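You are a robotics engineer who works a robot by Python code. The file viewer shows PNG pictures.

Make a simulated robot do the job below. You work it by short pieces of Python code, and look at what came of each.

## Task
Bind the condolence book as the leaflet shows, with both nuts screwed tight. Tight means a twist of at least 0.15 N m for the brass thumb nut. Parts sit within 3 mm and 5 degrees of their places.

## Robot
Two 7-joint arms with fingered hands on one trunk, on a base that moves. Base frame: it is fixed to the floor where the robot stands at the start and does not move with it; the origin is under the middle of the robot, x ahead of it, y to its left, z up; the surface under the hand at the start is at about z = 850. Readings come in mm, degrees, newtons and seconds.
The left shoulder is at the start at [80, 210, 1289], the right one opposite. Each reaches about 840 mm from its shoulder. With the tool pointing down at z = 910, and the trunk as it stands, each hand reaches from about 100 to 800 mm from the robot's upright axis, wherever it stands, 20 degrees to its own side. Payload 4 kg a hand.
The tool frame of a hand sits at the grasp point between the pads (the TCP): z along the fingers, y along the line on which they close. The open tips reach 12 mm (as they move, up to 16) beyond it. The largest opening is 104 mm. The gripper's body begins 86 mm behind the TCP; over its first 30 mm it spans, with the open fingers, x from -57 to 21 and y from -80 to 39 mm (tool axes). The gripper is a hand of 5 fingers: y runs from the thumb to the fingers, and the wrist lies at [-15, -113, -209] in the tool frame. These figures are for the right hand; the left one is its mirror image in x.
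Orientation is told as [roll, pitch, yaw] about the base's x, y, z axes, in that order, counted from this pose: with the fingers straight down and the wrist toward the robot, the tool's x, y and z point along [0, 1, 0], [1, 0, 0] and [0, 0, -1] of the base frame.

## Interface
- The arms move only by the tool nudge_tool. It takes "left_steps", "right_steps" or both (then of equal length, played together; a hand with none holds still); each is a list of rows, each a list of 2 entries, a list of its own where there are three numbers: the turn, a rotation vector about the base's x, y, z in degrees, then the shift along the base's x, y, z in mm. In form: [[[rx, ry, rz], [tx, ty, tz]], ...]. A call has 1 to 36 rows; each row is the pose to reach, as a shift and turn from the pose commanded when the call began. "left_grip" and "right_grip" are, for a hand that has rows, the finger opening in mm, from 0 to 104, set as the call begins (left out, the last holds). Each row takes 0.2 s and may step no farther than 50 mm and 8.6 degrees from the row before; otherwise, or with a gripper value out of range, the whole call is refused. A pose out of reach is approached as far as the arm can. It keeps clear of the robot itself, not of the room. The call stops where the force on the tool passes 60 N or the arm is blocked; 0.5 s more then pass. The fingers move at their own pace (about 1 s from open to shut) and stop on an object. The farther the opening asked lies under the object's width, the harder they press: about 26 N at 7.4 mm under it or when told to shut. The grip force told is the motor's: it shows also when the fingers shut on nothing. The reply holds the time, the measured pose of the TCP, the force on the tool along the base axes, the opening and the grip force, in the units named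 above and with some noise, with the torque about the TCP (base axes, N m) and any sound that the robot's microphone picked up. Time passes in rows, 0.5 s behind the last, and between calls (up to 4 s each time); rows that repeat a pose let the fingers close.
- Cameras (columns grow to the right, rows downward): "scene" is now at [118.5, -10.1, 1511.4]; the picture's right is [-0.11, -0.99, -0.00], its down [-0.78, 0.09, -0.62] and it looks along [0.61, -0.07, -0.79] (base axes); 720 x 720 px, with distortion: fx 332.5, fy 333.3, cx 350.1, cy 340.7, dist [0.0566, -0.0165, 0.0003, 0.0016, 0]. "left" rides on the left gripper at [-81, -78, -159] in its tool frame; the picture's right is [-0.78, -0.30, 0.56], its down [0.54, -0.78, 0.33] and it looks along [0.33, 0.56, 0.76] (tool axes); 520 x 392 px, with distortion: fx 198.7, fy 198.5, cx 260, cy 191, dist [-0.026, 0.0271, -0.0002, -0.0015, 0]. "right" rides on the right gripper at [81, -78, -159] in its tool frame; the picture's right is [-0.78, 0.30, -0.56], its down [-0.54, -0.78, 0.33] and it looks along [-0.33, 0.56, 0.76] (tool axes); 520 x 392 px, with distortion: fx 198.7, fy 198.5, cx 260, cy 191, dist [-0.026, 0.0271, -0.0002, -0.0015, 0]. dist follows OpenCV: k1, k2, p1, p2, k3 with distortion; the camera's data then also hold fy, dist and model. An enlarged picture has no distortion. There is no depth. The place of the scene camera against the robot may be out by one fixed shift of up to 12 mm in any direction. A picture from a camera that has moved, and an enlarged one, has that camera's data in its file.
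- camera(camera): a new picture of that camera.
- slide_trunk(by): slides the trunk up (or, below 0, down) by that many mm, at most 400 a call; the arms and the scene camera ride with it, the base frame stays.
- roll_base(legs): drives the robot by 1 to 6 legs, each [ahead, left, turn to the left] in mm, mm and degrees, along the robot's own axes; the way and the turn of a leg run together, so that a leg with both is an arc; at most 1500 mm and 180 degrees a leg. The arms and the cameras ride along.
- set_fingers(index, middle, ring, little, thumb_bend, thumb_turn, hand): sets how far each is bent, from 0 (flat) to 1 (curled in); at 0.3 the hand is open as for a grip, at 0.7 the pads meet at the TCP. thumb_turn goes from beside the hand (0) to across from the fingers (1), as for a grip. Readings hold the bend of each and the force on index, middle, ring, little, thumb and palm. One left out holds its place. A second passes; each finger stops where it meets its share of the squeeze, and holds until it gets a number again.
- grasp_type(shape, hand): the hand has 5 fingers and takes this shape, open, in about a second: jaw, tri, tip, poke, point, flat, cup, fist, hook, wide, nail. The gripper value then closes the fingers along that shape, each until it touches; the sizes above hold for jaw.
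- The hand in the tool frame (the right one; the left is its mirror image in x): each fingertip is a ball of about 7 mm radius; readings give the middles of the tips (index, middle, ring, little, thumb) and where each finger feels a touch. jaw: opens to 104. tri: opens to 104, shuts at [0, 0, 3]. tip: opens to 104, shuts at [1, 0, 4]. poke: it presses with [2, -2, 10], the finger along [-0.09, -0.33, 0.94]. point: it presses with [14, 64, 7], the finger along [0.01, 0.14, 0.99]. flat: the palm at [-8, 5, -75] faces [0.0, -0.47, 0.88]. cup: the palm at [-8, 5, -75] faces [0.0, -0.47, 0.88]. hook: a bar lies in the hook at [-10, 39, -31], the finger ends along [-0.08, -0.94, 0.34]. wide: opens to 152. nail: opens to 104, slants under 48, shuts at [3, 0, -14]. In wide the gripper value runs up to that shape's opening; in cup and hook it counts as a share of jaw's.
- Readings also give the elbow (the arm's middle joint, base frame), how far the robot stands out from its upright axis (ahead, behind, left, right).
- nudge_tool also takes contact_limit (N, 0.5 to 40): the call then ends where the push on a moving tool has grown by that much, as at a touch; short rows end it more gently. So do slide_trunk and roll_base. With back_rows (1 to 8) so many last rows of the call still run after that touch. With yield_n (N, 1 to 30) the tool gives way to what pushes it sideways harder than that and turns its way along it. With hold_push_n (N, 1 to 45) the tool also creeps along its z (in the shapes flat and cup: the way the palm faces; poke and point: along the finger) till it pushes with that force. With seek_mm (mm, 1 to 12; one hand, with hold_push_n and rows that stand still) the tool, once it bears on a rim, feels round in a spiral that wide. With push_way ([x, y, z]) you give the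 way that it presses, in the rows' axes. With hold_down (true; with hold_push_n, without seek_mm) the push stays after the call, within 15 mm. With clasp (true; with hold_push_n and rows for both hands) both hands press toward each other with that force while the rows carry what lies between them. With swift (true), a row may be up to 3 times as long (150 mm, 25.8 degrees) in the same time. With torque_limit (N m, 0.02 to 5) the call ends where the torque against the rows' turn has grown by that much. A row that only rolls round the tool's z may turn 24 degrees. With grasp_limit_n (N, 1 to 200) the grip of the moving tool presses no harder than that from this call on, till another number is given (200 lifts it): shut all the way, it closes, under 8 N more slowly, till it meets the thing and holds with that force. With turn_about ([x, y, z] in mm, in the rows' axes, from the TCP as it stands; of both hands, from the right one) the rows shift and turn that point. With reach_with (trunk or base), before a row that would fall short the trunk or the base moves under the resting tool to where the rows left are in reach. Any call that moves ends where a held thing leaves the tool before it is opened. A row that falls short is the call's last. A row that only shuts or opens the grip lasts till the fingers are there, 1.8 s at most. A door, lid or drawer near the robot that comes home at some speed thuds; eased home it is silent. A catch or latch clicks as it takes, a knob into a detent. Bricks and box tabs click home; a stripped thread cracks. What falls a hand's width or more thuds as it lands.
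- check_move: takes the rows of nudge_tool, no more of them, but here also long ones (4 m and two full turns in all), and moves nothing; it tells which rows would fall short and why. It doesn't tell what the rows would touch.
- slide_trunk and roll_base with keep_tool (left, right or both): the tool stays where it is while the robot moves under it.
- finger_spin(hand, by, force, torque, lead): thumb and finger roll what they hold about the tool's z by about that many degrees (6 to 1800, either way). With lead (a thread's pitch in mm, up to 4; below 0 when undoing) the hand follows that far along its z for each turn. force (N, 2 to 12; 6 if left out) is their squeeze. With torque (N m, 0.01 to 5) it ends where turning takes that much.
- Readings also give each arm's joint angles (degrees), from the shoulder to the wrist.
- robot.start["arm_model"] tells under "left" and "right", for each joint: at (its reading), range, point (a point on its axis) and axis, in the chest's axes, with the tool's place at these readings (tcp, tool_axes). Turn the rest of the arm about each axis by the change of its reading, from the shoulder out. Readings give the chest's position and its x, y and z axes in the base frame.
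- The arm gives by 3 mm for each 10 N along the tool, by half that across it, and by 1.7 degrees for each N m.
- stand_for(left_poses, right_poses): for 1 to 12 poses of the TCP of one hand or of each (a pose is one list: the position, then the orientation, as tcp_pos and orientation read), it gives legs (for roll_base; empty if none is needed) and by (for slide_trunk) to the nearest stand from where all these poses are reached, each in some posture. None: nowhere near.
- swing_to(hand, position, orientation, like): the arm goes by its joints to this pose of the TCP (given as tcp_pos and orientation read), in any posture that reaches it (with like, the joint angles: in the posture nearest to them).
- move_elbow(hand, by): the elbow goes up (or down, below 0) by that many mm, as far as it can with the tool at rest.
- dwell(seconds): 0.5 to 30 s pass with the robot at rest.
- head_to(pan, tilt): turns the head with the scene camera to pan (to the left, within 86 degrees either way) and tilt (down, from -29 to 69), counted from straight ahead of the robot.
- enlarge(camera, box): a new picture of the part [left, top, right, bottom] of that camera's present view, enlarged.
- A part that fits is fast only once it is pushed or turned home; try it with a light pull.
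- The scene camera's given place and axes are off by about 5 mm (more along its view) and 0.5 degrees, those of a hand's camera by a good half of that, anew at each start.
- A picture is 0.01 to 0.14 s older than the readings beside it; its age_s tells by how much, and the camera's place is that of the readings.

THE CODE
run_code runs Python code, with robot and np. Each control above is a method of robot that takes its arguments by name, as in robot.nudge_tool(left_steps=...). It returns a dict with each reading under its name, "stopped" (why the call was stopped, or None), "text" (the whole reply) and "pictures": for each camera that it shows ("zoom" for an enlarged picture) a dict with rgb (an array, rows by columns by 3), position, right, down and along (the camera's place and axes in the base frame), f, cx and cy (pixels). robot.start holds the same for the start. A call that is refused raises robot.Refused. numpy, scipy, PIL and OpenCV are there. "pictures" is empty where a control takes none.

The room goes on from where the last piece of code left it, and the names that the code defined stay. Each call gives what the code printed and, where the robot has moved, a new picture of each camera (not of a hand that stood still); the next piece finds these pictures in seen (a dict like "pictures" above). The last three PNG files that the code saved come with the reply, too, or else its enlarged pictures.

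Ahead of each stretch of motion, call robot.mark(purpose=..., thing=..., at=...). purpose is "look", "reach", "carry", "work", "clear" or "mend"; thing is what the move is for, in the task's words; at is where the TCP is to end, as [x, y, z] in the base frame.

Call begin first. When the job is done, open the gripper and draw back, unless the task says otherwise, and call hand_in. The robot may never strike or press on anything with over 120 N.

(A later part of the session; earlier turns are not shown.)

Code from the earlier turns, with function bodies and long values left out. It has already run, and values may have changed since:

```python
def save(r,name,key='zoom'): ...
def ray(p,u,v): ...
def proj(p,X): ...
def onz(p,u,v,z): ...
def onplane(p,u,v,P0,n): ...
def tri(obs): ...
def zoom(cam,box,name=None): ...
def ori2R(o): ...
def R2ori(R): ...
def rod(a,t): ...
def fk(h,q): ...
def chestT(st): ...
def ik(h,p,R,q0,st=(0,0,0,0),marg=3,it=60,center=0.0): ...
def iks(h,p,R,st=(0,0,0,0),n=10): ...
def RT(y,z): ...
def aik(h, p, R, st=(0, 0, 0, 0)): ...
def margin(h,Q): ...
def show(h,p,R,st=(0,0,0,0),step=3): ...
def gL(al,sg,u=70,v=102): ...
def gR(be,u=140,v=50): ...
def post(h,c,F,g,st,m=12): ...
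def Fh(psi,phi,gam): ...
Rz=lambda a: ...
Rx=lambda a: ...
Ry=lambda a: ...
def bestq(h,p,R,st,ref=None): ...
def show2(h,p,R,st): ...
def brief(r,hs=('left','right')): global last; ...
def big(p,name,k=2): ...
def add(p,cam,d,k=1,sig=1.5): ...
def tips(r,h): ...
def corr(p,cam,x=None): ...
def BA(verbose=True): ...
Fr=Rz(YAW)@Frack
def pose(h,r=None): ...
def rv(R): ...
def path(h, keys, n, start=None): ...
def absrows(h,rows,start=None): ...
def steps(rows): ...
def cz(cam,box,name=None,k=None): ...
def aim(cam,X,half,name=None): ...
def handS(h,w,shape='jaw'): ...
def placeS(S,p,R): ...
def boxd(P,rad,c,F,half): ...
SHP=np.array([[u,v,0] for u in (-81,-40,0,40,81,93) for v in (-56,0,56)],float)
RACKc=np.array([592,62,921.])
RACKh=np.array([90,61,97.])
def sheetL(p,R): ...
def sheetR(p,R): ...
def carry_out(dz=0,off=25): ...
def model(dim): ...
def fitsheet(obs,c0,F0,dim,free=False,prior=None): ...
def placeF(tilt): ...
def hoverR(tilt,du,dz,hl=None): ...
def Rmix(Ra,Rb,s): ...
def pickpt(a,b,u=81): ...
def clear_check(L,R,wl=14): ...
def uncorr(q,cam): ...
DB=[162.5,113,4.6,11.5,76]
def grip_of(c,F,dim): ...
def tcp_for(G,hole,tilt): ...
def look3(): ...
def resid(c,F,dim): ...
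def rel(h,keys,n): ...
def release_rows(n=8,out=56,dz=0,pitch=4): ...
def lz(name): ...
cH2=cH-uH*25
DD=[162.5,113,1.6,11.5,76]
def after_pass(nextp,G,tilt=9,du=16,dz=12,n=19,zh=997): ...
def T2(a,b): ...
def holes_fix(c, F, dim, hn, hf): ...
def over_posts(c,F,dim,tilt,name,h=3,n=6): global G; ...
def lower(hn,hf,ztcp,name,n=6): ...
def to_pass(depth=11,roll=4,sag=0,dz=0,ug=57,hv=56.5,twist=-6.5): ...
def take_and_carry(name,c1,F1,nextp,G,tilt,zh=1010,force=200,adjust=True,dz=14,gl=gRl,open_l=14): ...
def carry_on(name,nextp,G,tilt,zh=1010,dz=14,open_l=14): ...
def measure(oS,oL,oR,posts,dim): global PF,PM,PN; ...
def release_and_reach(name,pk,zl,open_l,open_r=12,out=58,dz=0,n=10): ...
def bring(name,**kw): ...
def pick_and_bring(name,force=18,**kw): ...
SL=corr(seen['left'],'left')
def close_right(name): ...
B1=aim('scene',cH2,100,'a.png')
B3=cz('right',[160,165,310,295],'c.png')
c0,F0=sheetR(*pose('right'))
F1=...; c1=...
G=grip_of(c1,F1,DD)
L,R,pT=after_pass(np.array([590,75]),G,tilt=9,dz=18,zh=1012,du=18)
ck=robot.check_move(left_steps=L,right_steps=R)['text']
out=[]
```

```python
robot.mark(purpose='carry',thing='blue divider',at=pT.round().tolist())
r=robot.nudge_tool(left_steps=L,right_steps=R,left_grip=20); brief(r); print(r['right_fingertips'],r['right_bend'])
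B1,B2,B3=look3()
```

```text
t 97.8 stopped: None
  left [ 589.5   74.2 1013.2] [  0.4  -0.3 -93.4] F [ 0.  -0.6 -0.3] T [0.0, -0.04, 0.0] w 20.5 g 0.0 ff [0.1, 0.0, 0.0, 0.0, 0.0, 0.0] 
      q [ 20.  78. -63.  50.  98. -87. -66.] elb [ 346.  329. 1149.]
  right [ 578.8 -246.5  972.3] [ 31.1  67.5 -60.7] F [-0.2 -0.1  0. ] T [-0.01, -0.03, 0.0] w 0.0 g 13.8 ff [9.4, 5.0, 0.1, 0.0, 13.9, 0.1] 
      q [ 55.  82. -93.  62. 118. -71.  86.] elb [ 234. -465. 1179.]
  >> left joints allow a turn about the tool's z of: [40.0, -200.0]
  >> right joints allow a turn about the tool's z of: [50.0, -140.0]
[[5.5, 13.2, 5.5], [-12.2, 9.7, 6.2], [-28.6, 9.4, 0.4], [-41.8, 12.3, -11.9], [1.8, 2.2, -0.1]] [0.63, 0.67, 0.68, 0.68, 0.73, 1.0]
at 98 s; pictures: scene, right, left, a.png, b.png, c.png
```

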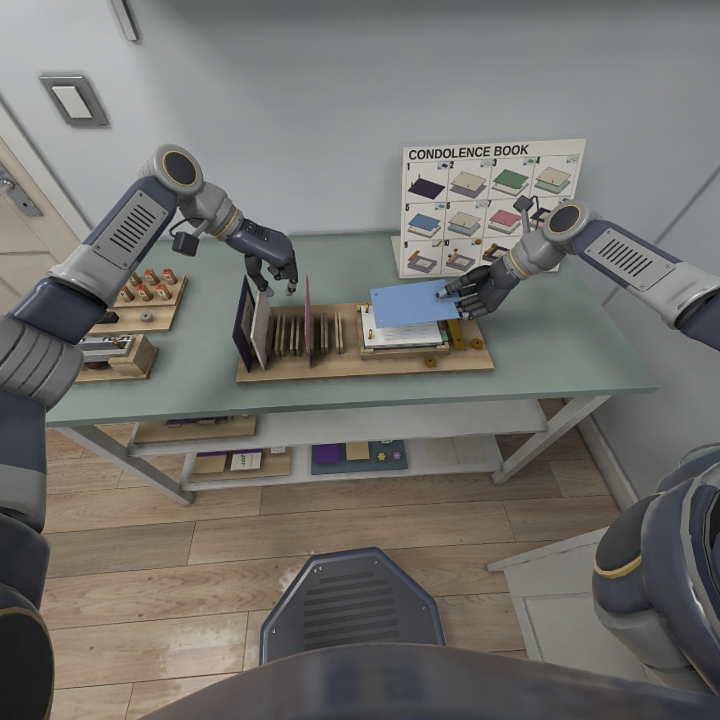

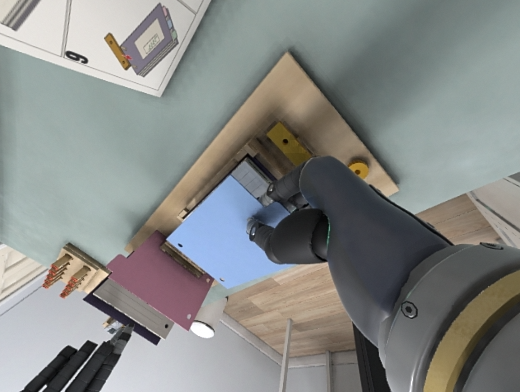

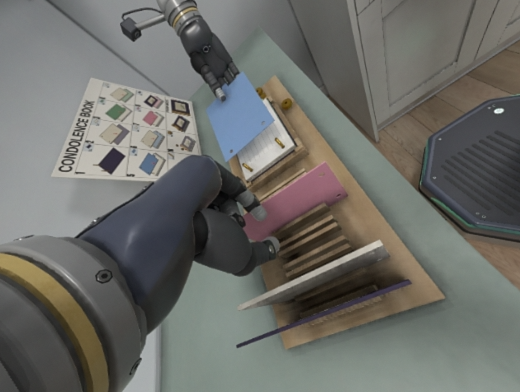

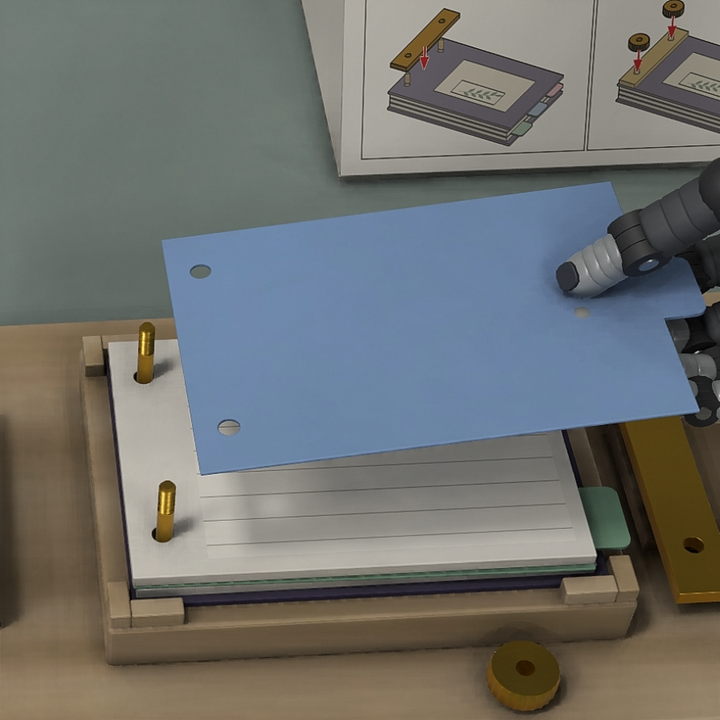

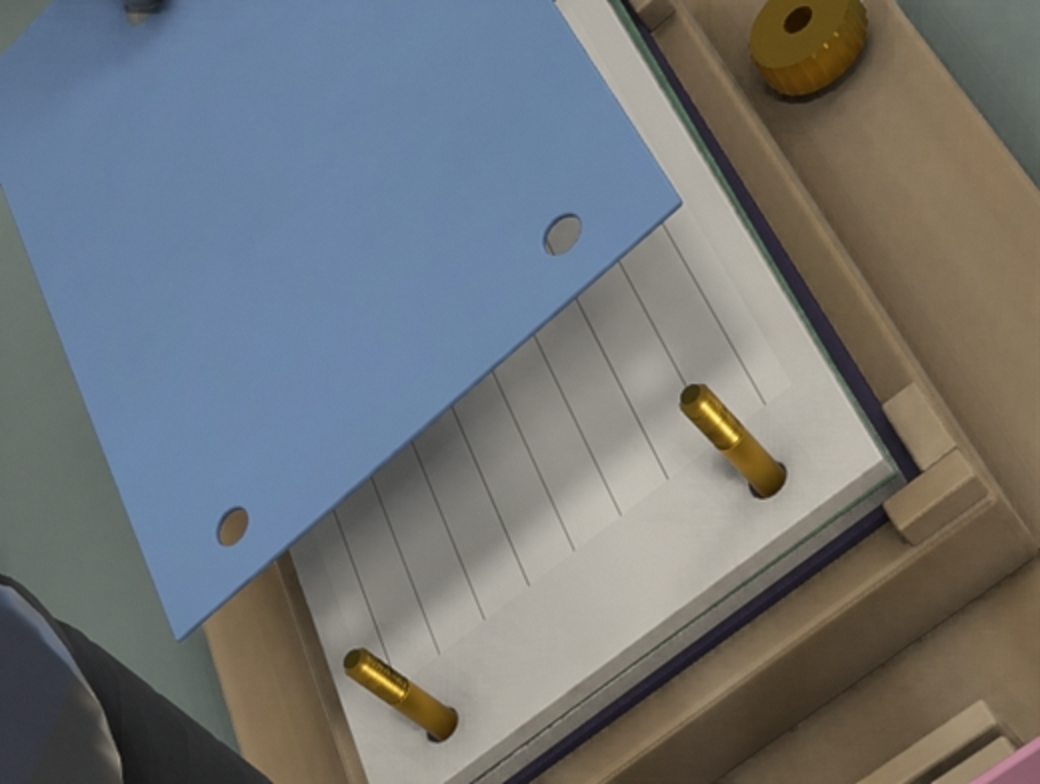

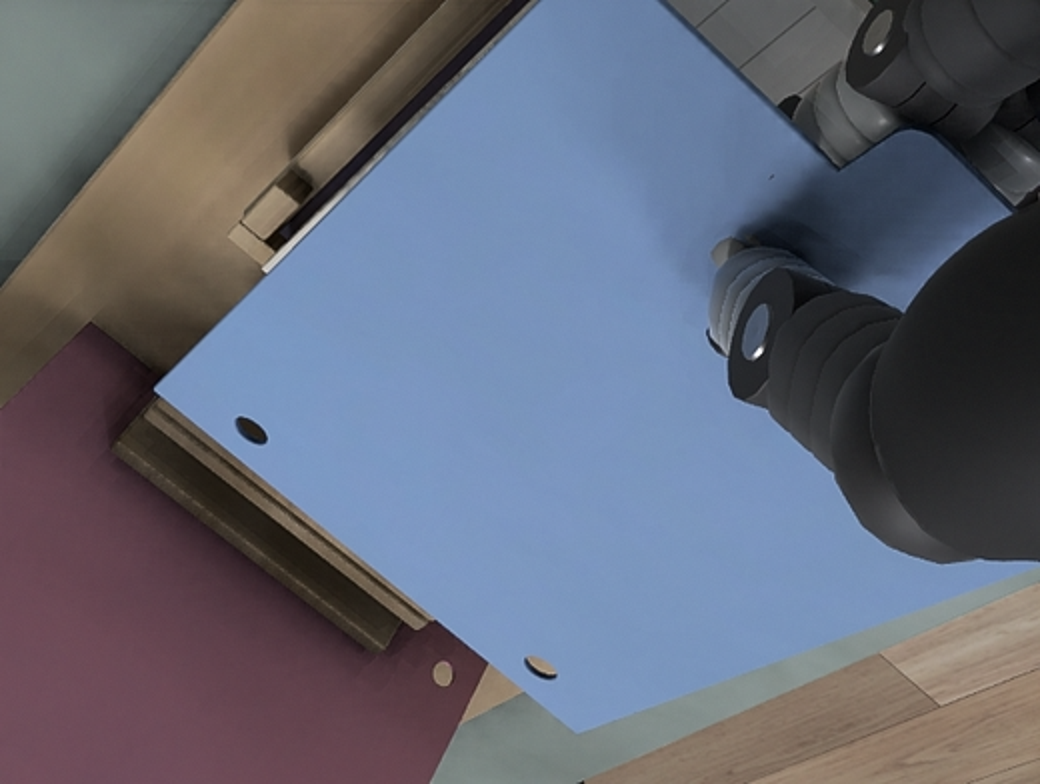

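```python
c1,F1=measure(dict(TS=(162,239),TF=(610,182),BF=(699,412),BS=(201,473),HT=(200.5,271),HB=(229,427)),dict(BS=(682,202),TS=(177,639),HT=(233,526),HB=(563,234)),dict(TS=(153,389),BS=(579,732),HT=(252,430),HB=(541,668)),[((167,483),(691,395)),((147,325),(354,658))],DD)
r=over_posts(c1,F1,DD,10,'blue divider',h=4); print(r['right_fingertips'])
B1,B2,B3=look3()
```

```text
[ 543.3 -100.7  928.1] [ 619.1 -104.7  927.8] [ 543.2 -120.4  955. ] [ 619.5 -123.2  952.9] [0.0, 0.0] [0.2, 0.2] [0.2, 0.2] [0.0, 0.0]
fit rms 0.87 shift(local) [0.7 1.6 7.6] rot(local) [-12.8  13.7   0.5] dim [162.5 113.    1.6  11.5  76. ]
near hole - tip [ -0.3 -19.4  25.5]  far hole - tip [ -0.1 -18.2  24.3]  rot [-1.1 -5.6  1.2]
[ -0.1 -19.7  26.9] [  0.4 -18.5  25.1]
fix [ 0.3 -0.4 -0.5]
target [ 576.  -225.2  961.5]
t 99.2 stopped: None
  right [ 576.  -226.2  962.5] [ 28.7  63.3 -64. ] F [ 0.5 -0.1  0.1] T [-0.03, 0.01, 0.01] w 0.0 g 14.1 ff [9.2, 5.0, 0.0, 0.1, 14.0, 0.0] 
      q [ 55.  83. -96.  69. 113. -65.  93.] elb [ 233. -465. 1186.]
  >> right joints allow a turn about the tool's z of: [60.0, -150.0]
[[5.5, 13.2, 5.5], [-12.2, 9.7, 6.2], [-28.6, 9.4, 0.4], [-41.8, 12.3, -11.9], [1.8, 2.2, -0.1]]
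at 99 s; pictures: scene, right, a.png, b.png, c.png
```

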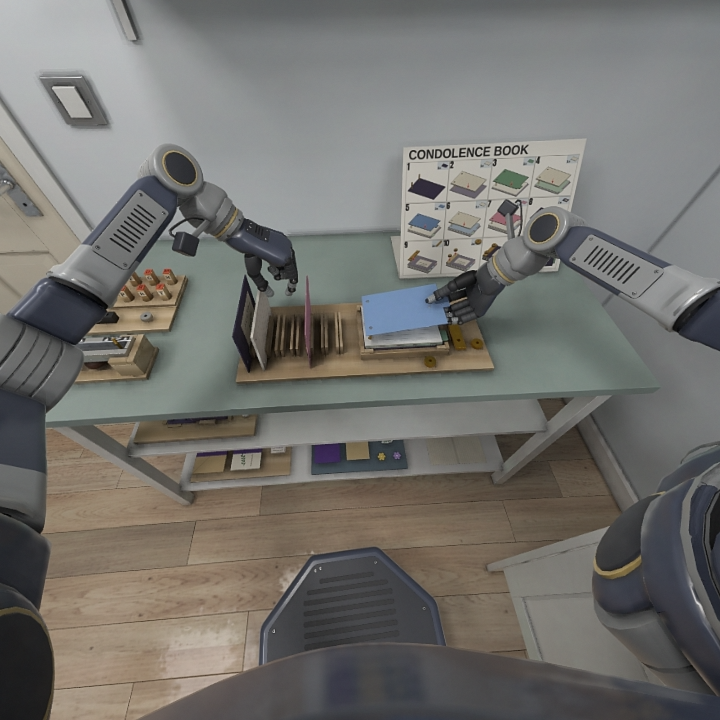

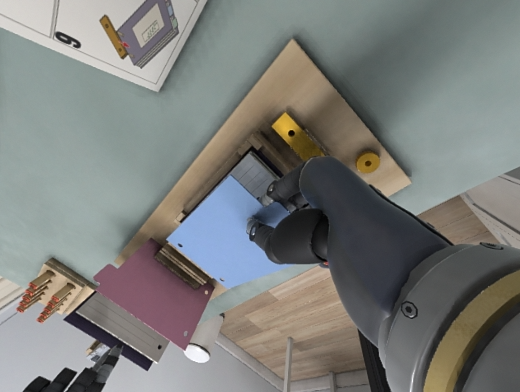

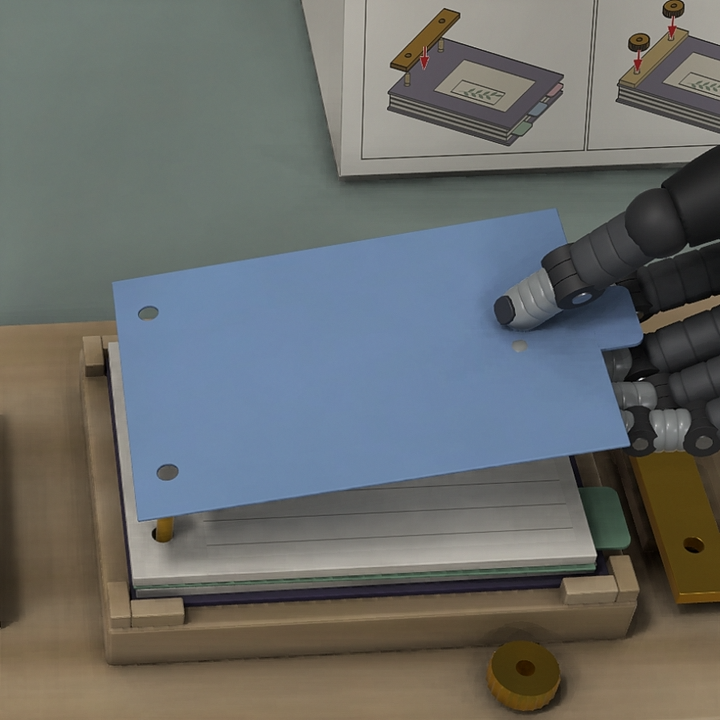

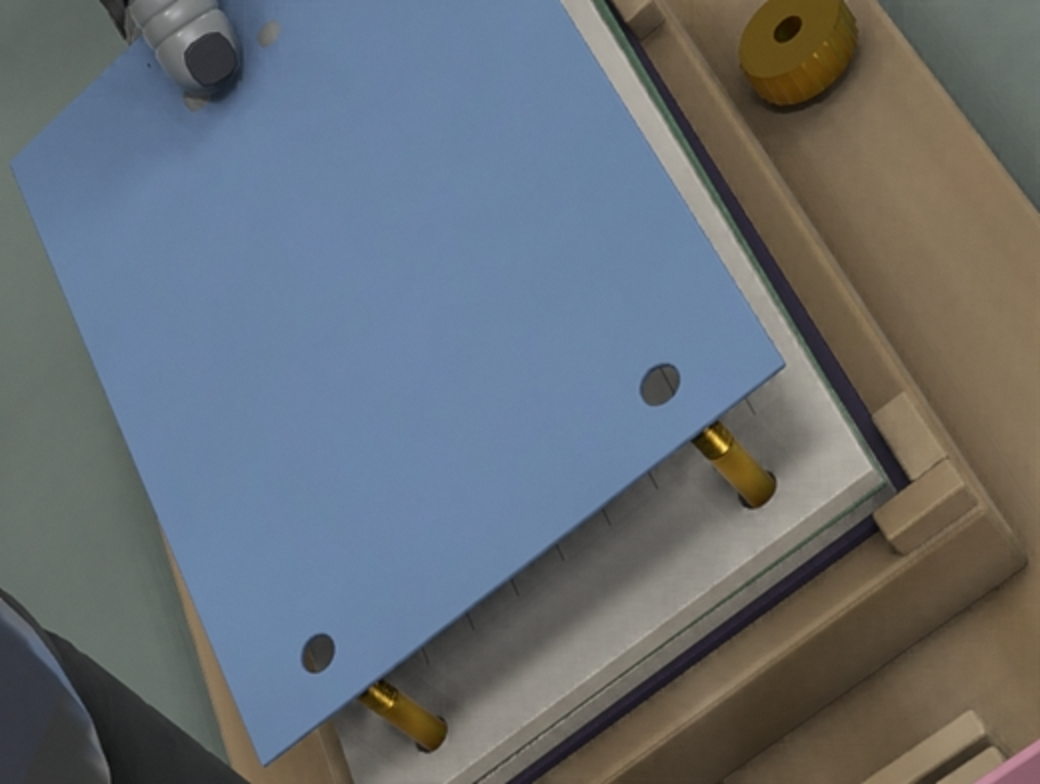

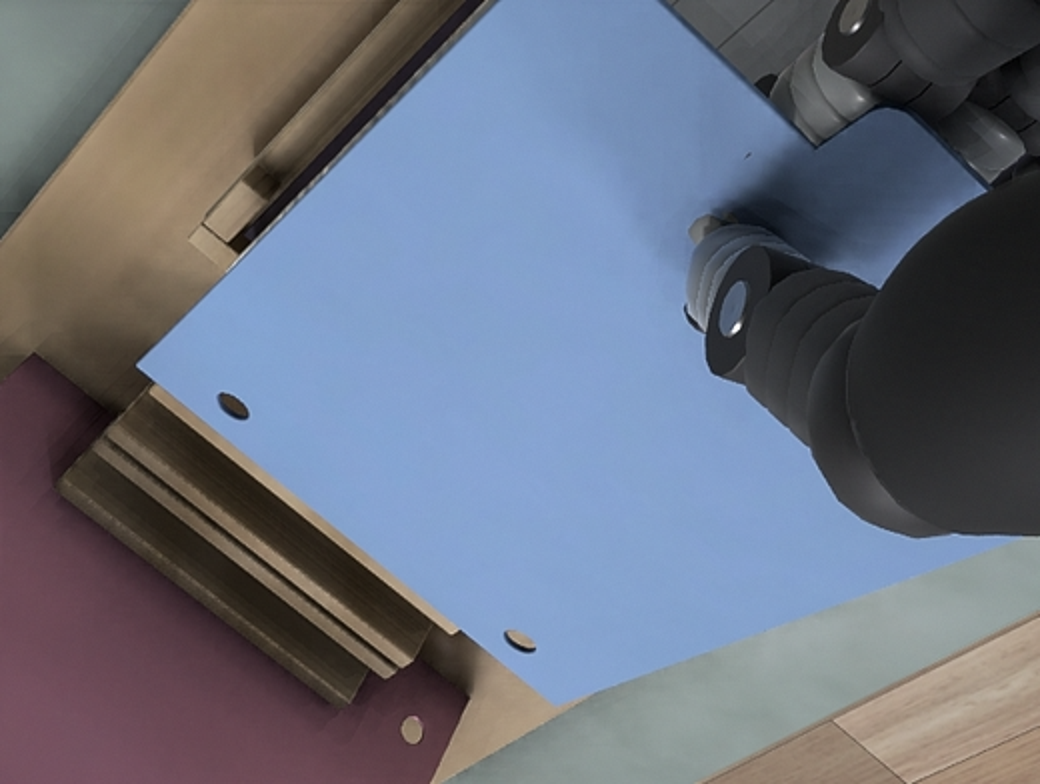

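```python
hn,e3=T2((167.5,472),(660,384)); hf,e4=T2((148,313),(318,653)); print(e3,e4)
def lowest(z,w=12):
    p,R=pose('right'); p=p.copy(); p[2]=z; P,rad=placeS(handS('right',w),p,R); o=np.argsort(P[:,2]-rad)[:4]; print(np.c_[P[o,:2],(P[:,2]-rad)[o]])
lowest(943)
r=lower(hn,hf,943,'blue divider')
B1,B2,B3=look3()
```

```text
[0.3, 0.3] [0.1, 0.1]
[[ 554.8 -271.9  904.4]
 [ 539.1 -282.8  905.9]
 [ 570.8 -268.2  906.3]
 [ 554.4 -245.8  907.5]]
near [0.1 0.  6.3] far [ 0.5 -0.3  6.1]
t 100.9 stopped: None
  right [ 576.9 -226.3  941.8] [ 28.7  63.3 -64. ] F [-0.4 -0.3 -0.4] T [0.02, 0.02, 0.02] w 0.0 g 14.5 ff [9.3, 5.1, 0.0, 0.0, 14.1, 0.1] 
      q [ 55.  80. -96.  68. 111. -64.  92.] elb [ 233. -462. 1169.]
  >> right joints allow a turn about the tool's z of: [60.0, -150.0]
at 101 s; pictures: scene, right, a.png, b.png, c.png
```

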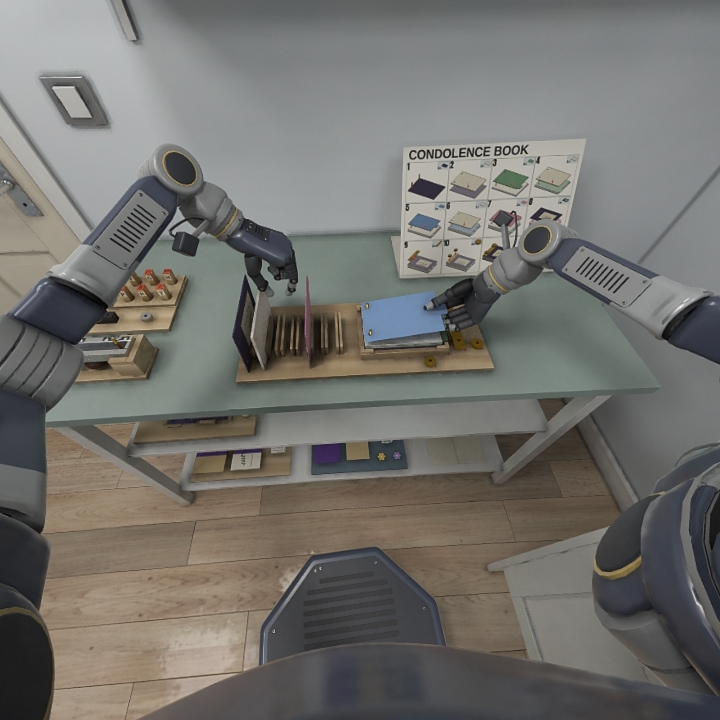

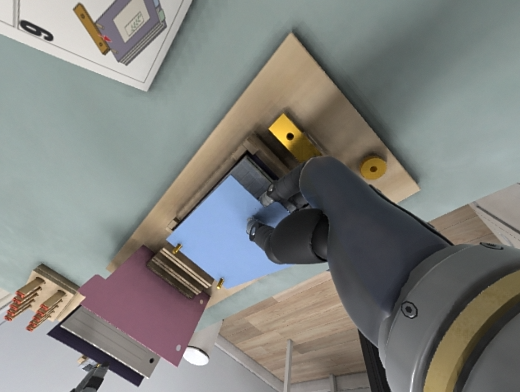

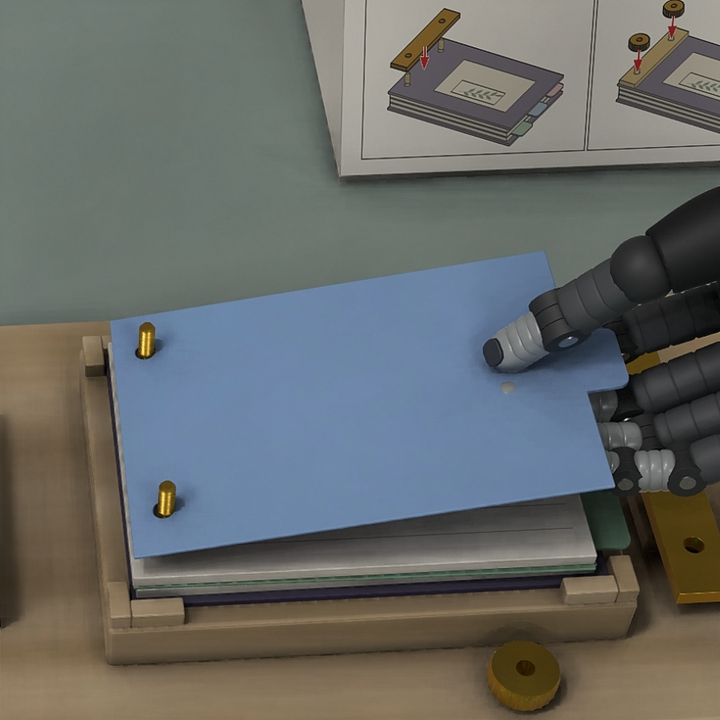

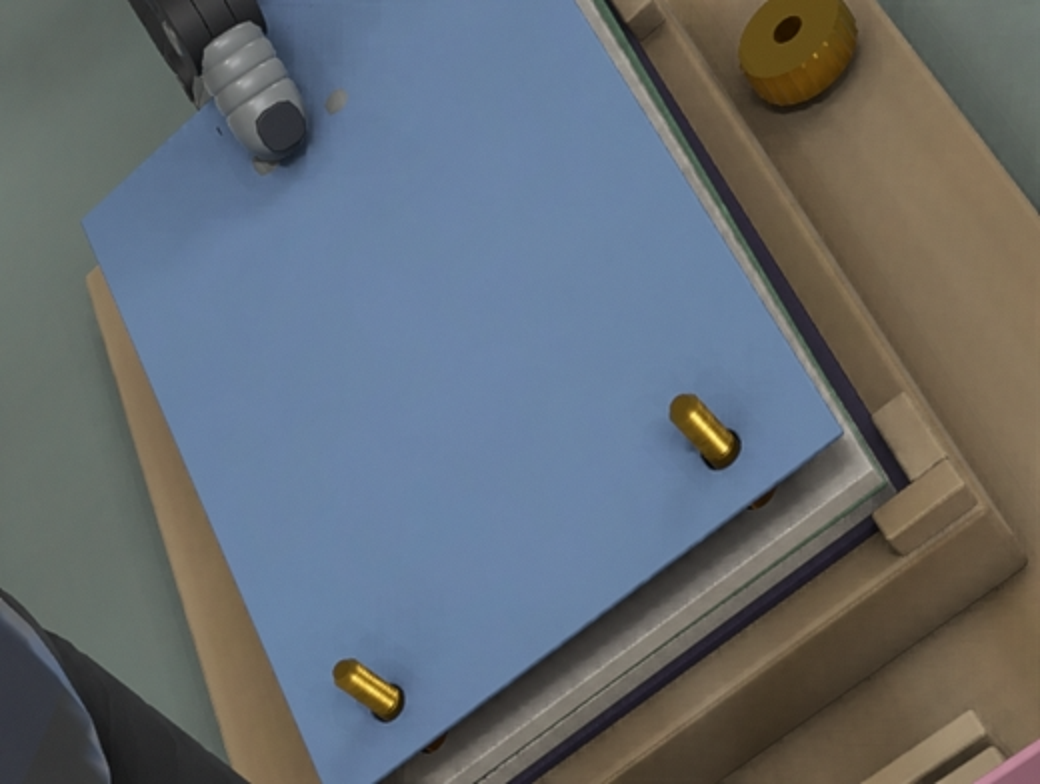

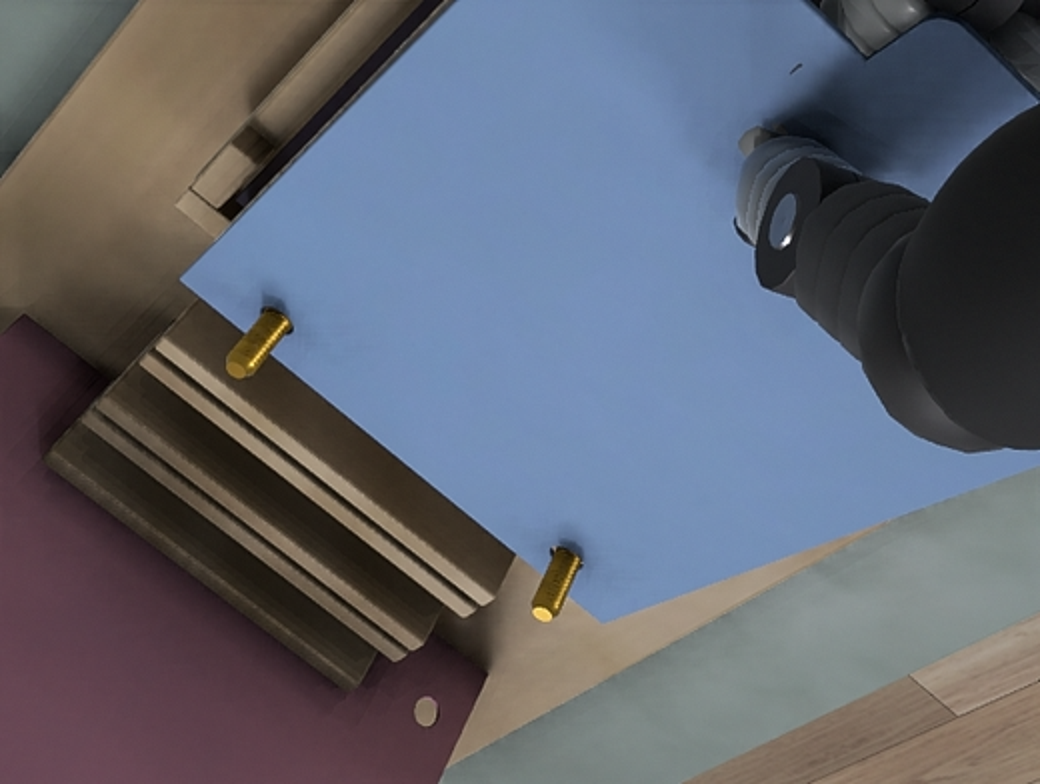

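```python
release_and_reach('blue divider',[592,122.8],966,9,out=62)
```

```text
t 103.4 stopped: None
  left [591.7 123.1 965.7] [ -0.2   0.3 -93.3] F [-0.1 -0.8 -0.1] T [0.0, 0.0, 0.03] w 10.3 g 0.0 ff [0.0, 0.0, 0.1, 0.1, 0.1, 0.1] 
      q [ 24.  74. -63.  48.  95. -88. -74.] elb [ 333.  343. 1129.]
  right [ 572.1 -288.8  942.5] [ 28.6  63.3 -64.1] F [-0.7 -0.4  0.2] T [0.02, 0.01, 0.01] w 13.4 g 0.1 ff [0.0, 0.1, 0.0, 0.1, 0.1, 0.0] 
      q [ 58.  79. -94.  61. 113. -70.  82.] elb [ 218. -472. 1170.]
  >> left joints allow a turn about the tool's z of: [30.0, -210.0]
  >> right joints allow a turn about the tool's z of: [50.0, -130.0]
at 103 s; pictures: scene, right, left, a.png, b.png, c.png
```

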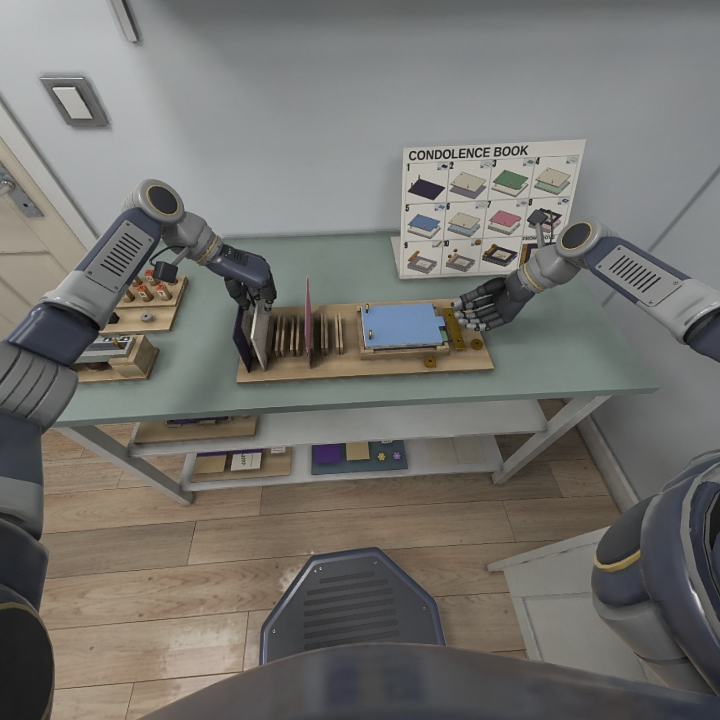

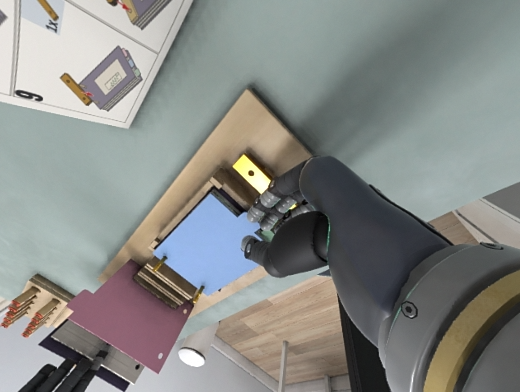

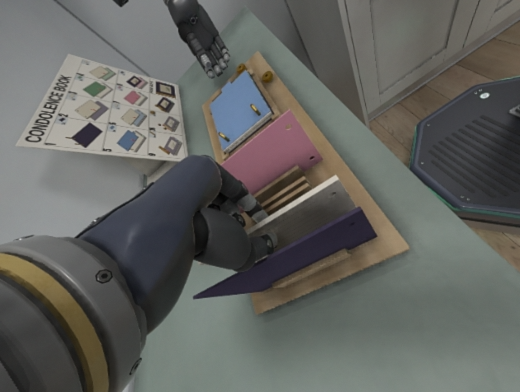

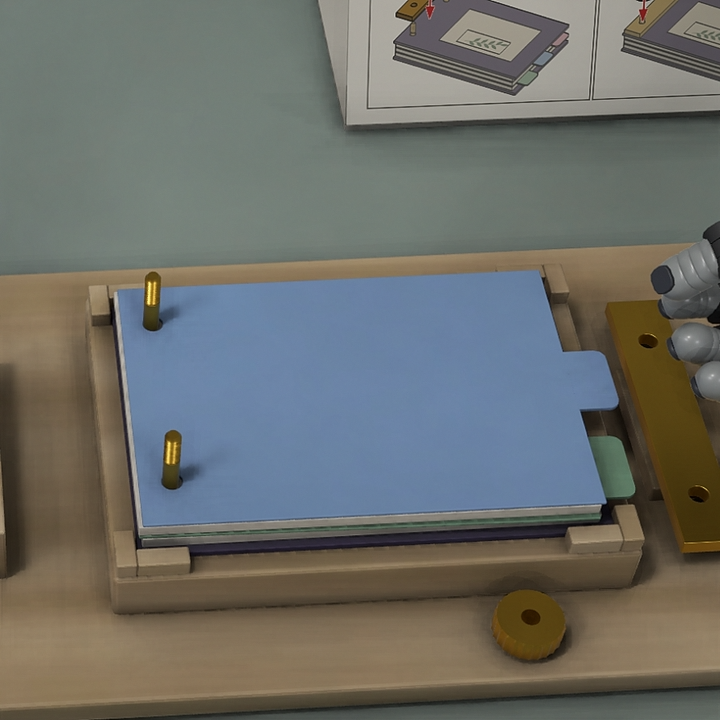

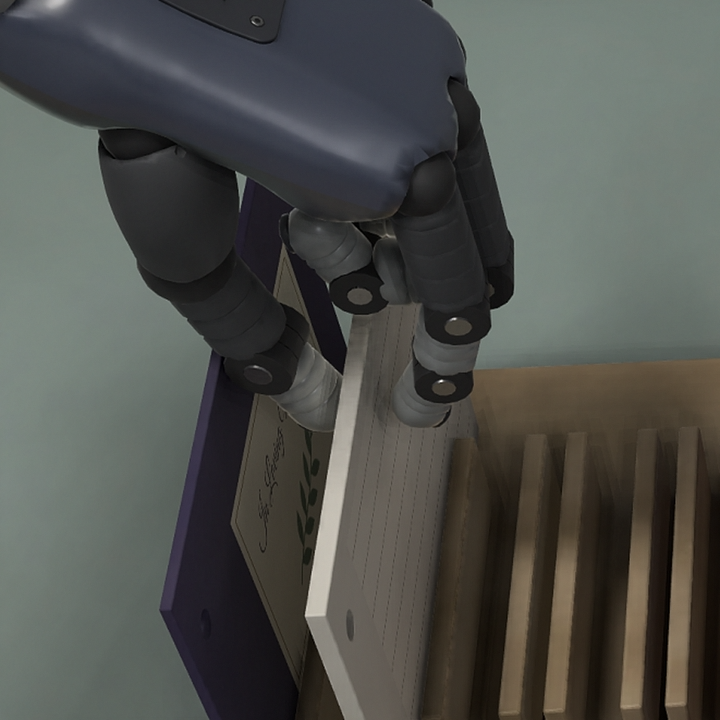

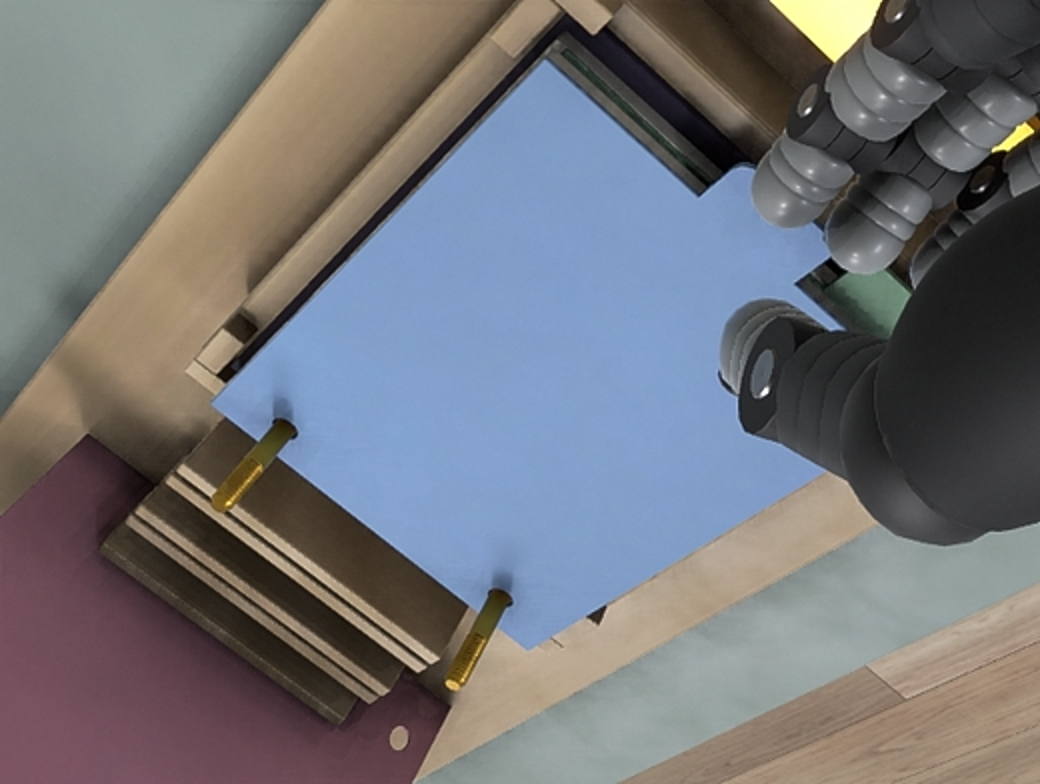

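```python
B1,B3=pick_and_bring('third paper block',force=24,depth=10.5,sag=5,roll=5,twist=-8)
```

```text
t 104.7 stopped: None
  left [591.6 123.2 965.7] [ -0.2   0.2 -93.3] F [0.2 0.5 0.3] T [-0.03, 0.01, 0.01] w 2.3 g 24.1 ff [21.8, 0.1, 0.0, 0.0, 21.5, 0.1] 
      q [ 24.  74. -63.  48.  95. -88. -74.] elb [ 333.  343. 1129.]
  >> left joints allow a turn about the tool's z of: [30.0, -210.0]
[[383 382 381 380 379 377 375 370 360 338 303 265 226 189 155 122  90  62  40  27  19  17  17  16  16]
 [-40 -40 -37 -35 -35 -19   4  14  14  15  15  17  20  23  27  36  57  82 104 115 119 119 119 119 119]] (np.float64(29.1), np.float64(7.0)) (np.float64(18.5), np.float64(7.0))
t 110.1 stopped: None
  left [ 401.3  -27.7 1089.5] [  -0.3  -40.2 -129.6] F [-0.2  0.2 -1.2] T [0.0, -0.01, 0.01] w 2.1 g 24.2 ff [21.8, 0.0, 0.0, 0.1, 22.4, 0.0] 
      q [  16.   62.  -51.   67.  126. -101.  -72.] elb [ 324.  297. 1070.]
  right [ 425.4  -84.8 1059.2] [84.2 29.6 40.8] F [-0.1 -0.2 -0.9] T [0.04, 0.0, -0.01] w 36.6 g 0.1 ff [0.0, 0.1, 0.0, 0.0, 0.0, 0.0] 
      q [ 54.  64. -79.  82. 129. -80.  32.] elb [ 218. -438. 1080.]
  >> left joints allow a turn about the tool's z of: [50.0, -260.0]
  >> right joints allow a turn about the tool's z of: [90.0, -100.0]
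at 110 s; pictures: scene, right, left, a.png, c.png
```

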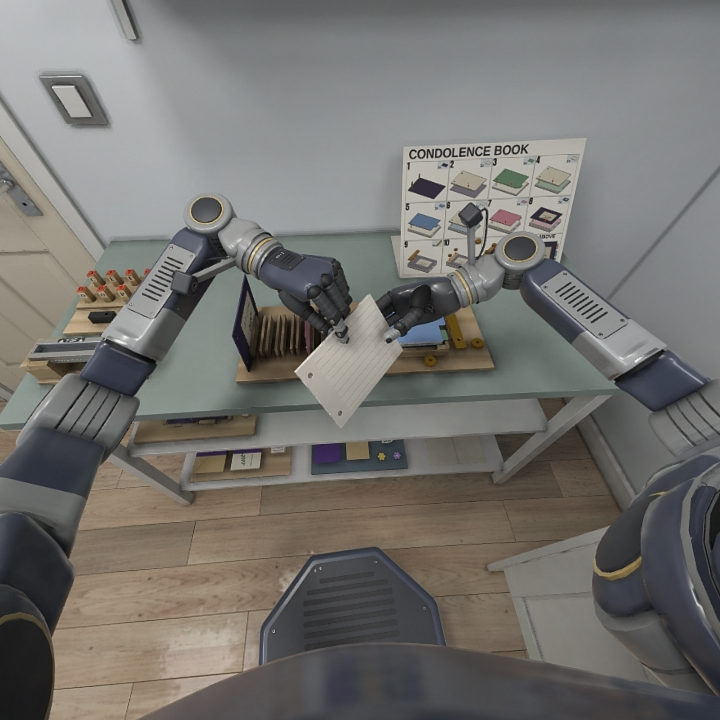

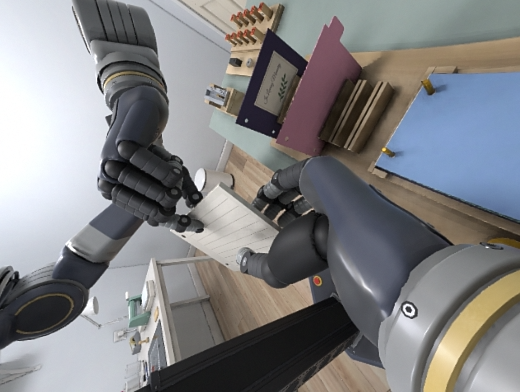

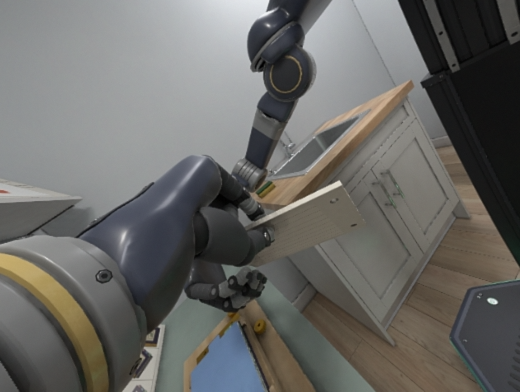

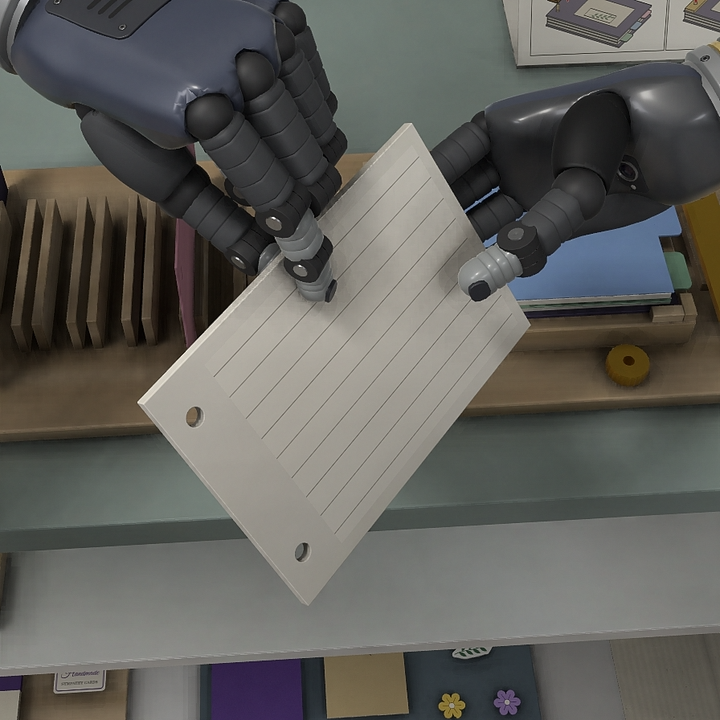

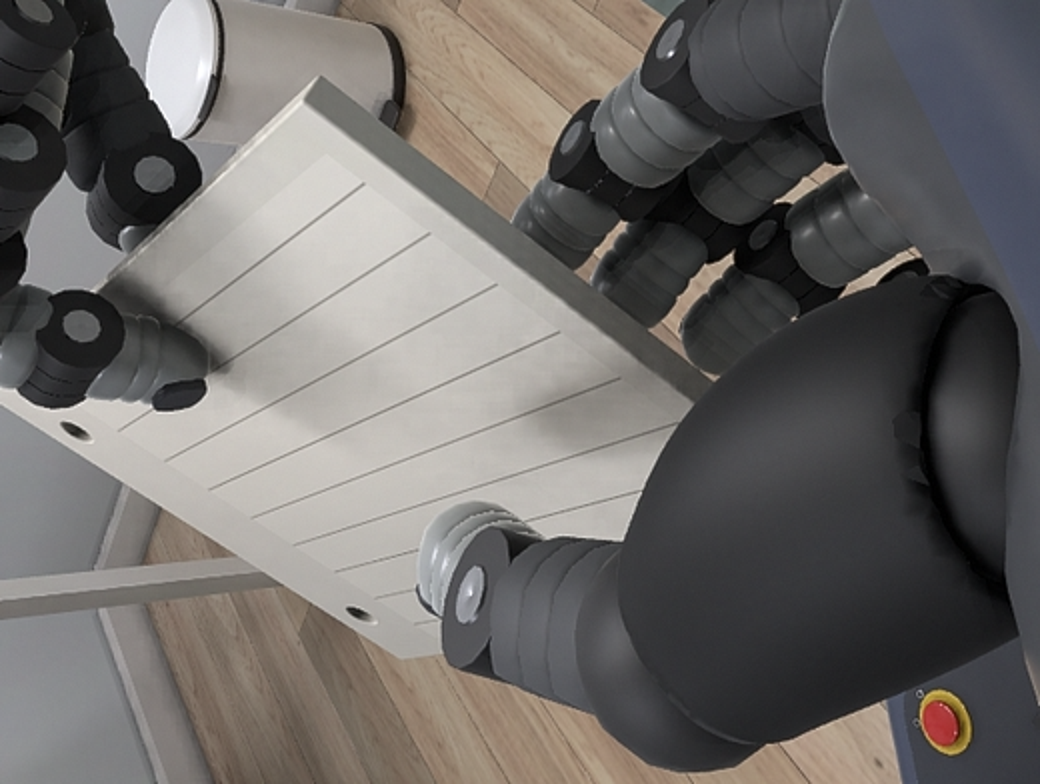

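```python
c0,F0=sheetR(*pose('right')); SL=corr(seen['left'],'left')
c1,F1,_=fitsheet([(B1,1,dict(TS=(142,405),TF=(411,123),BF=(530,321),BS=(308,605),HT=(194.5,416.5),HB=(303,551.5))),(B3,2,dict(TF=(302,97),TF_=(319,75),HT=(76,433),HB=(361,615),BS=(402,659)))],c0,F0,DB)
print('TCP in sheet',(pose('right')[0]-c1)@F1,'left',(pose('left')[0]-c1)@F1)
def close_right(name,i=0.73,m=0.71,t=0.75):
    robot.mark(purpose='reach',thing=name,at=pose('right')[0].round().tolist())
    r=robot.set_fingers(hand='right',index=i,middle=m,ring=0.675,little=0.675,thumb_bend=t); brief(r); print(r['right_fingertips'],r['right_bend'],r.get('right_touch'))
    return aim('scene',cH2,100,'a.png'),cz('right',[160,165,310,295],'c.png')
B1,B3=close_right('third paper block')
```

```text
fit rms 1.37 shift(local) [1.5 1.1 2.4] rot(local) [-6.2  2.3  0.6] dim [162.5 113.    4.6  11.5  76. ]
TCP in sheet [55.6  2.4  0. ] left [ 1.  44.6  0.8]
t 111.4 stopped: None
  left [ 401.3  -27.7 1089.5] [  -0.3  -40.2 -129.5] F [ 0.7 -0.7 -0.4] T [0.0, 0.0, 0.03] w 2.1 g 23.1 ff [21.4, 0.0, 0.0, 0.0, 22.1, 0.1] 
      q [  16.   62.  -51.   67.  126. -101.  -72.] elb [ 324.  297. 1070.]
  right [ 425.4  -84.8 1059.4] [84.  29.5 40.8] F [-0.8 -0.1  1. ] T [0.03, -0.03, 0.01] w 0.2 g 20.4 ff [10.9, 9.3, 0.1, 0.1, 20.5, 0.0] 
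      q [ 54.  64. -79.  82. 129. -80.  32.] elb [ 218. -438. 1080.]
[[6.6, 12.2, 3.2], [-11.7, 8.6, 4.3], [-27.7, 11.8, 0.1], [-41.6, 14.3, -11.8], [2.9, -2.6, 2.0]] [0.67, 0.68, 0.67, 0.67, 0.72, 1.0] [[8.4, 7.3, 3.4], [-10.9, 5.6, 4.4], None, None, [1.7, 2.6, 2.0]]
at 111 s; pictures: scene, right, a.png, c.png
```

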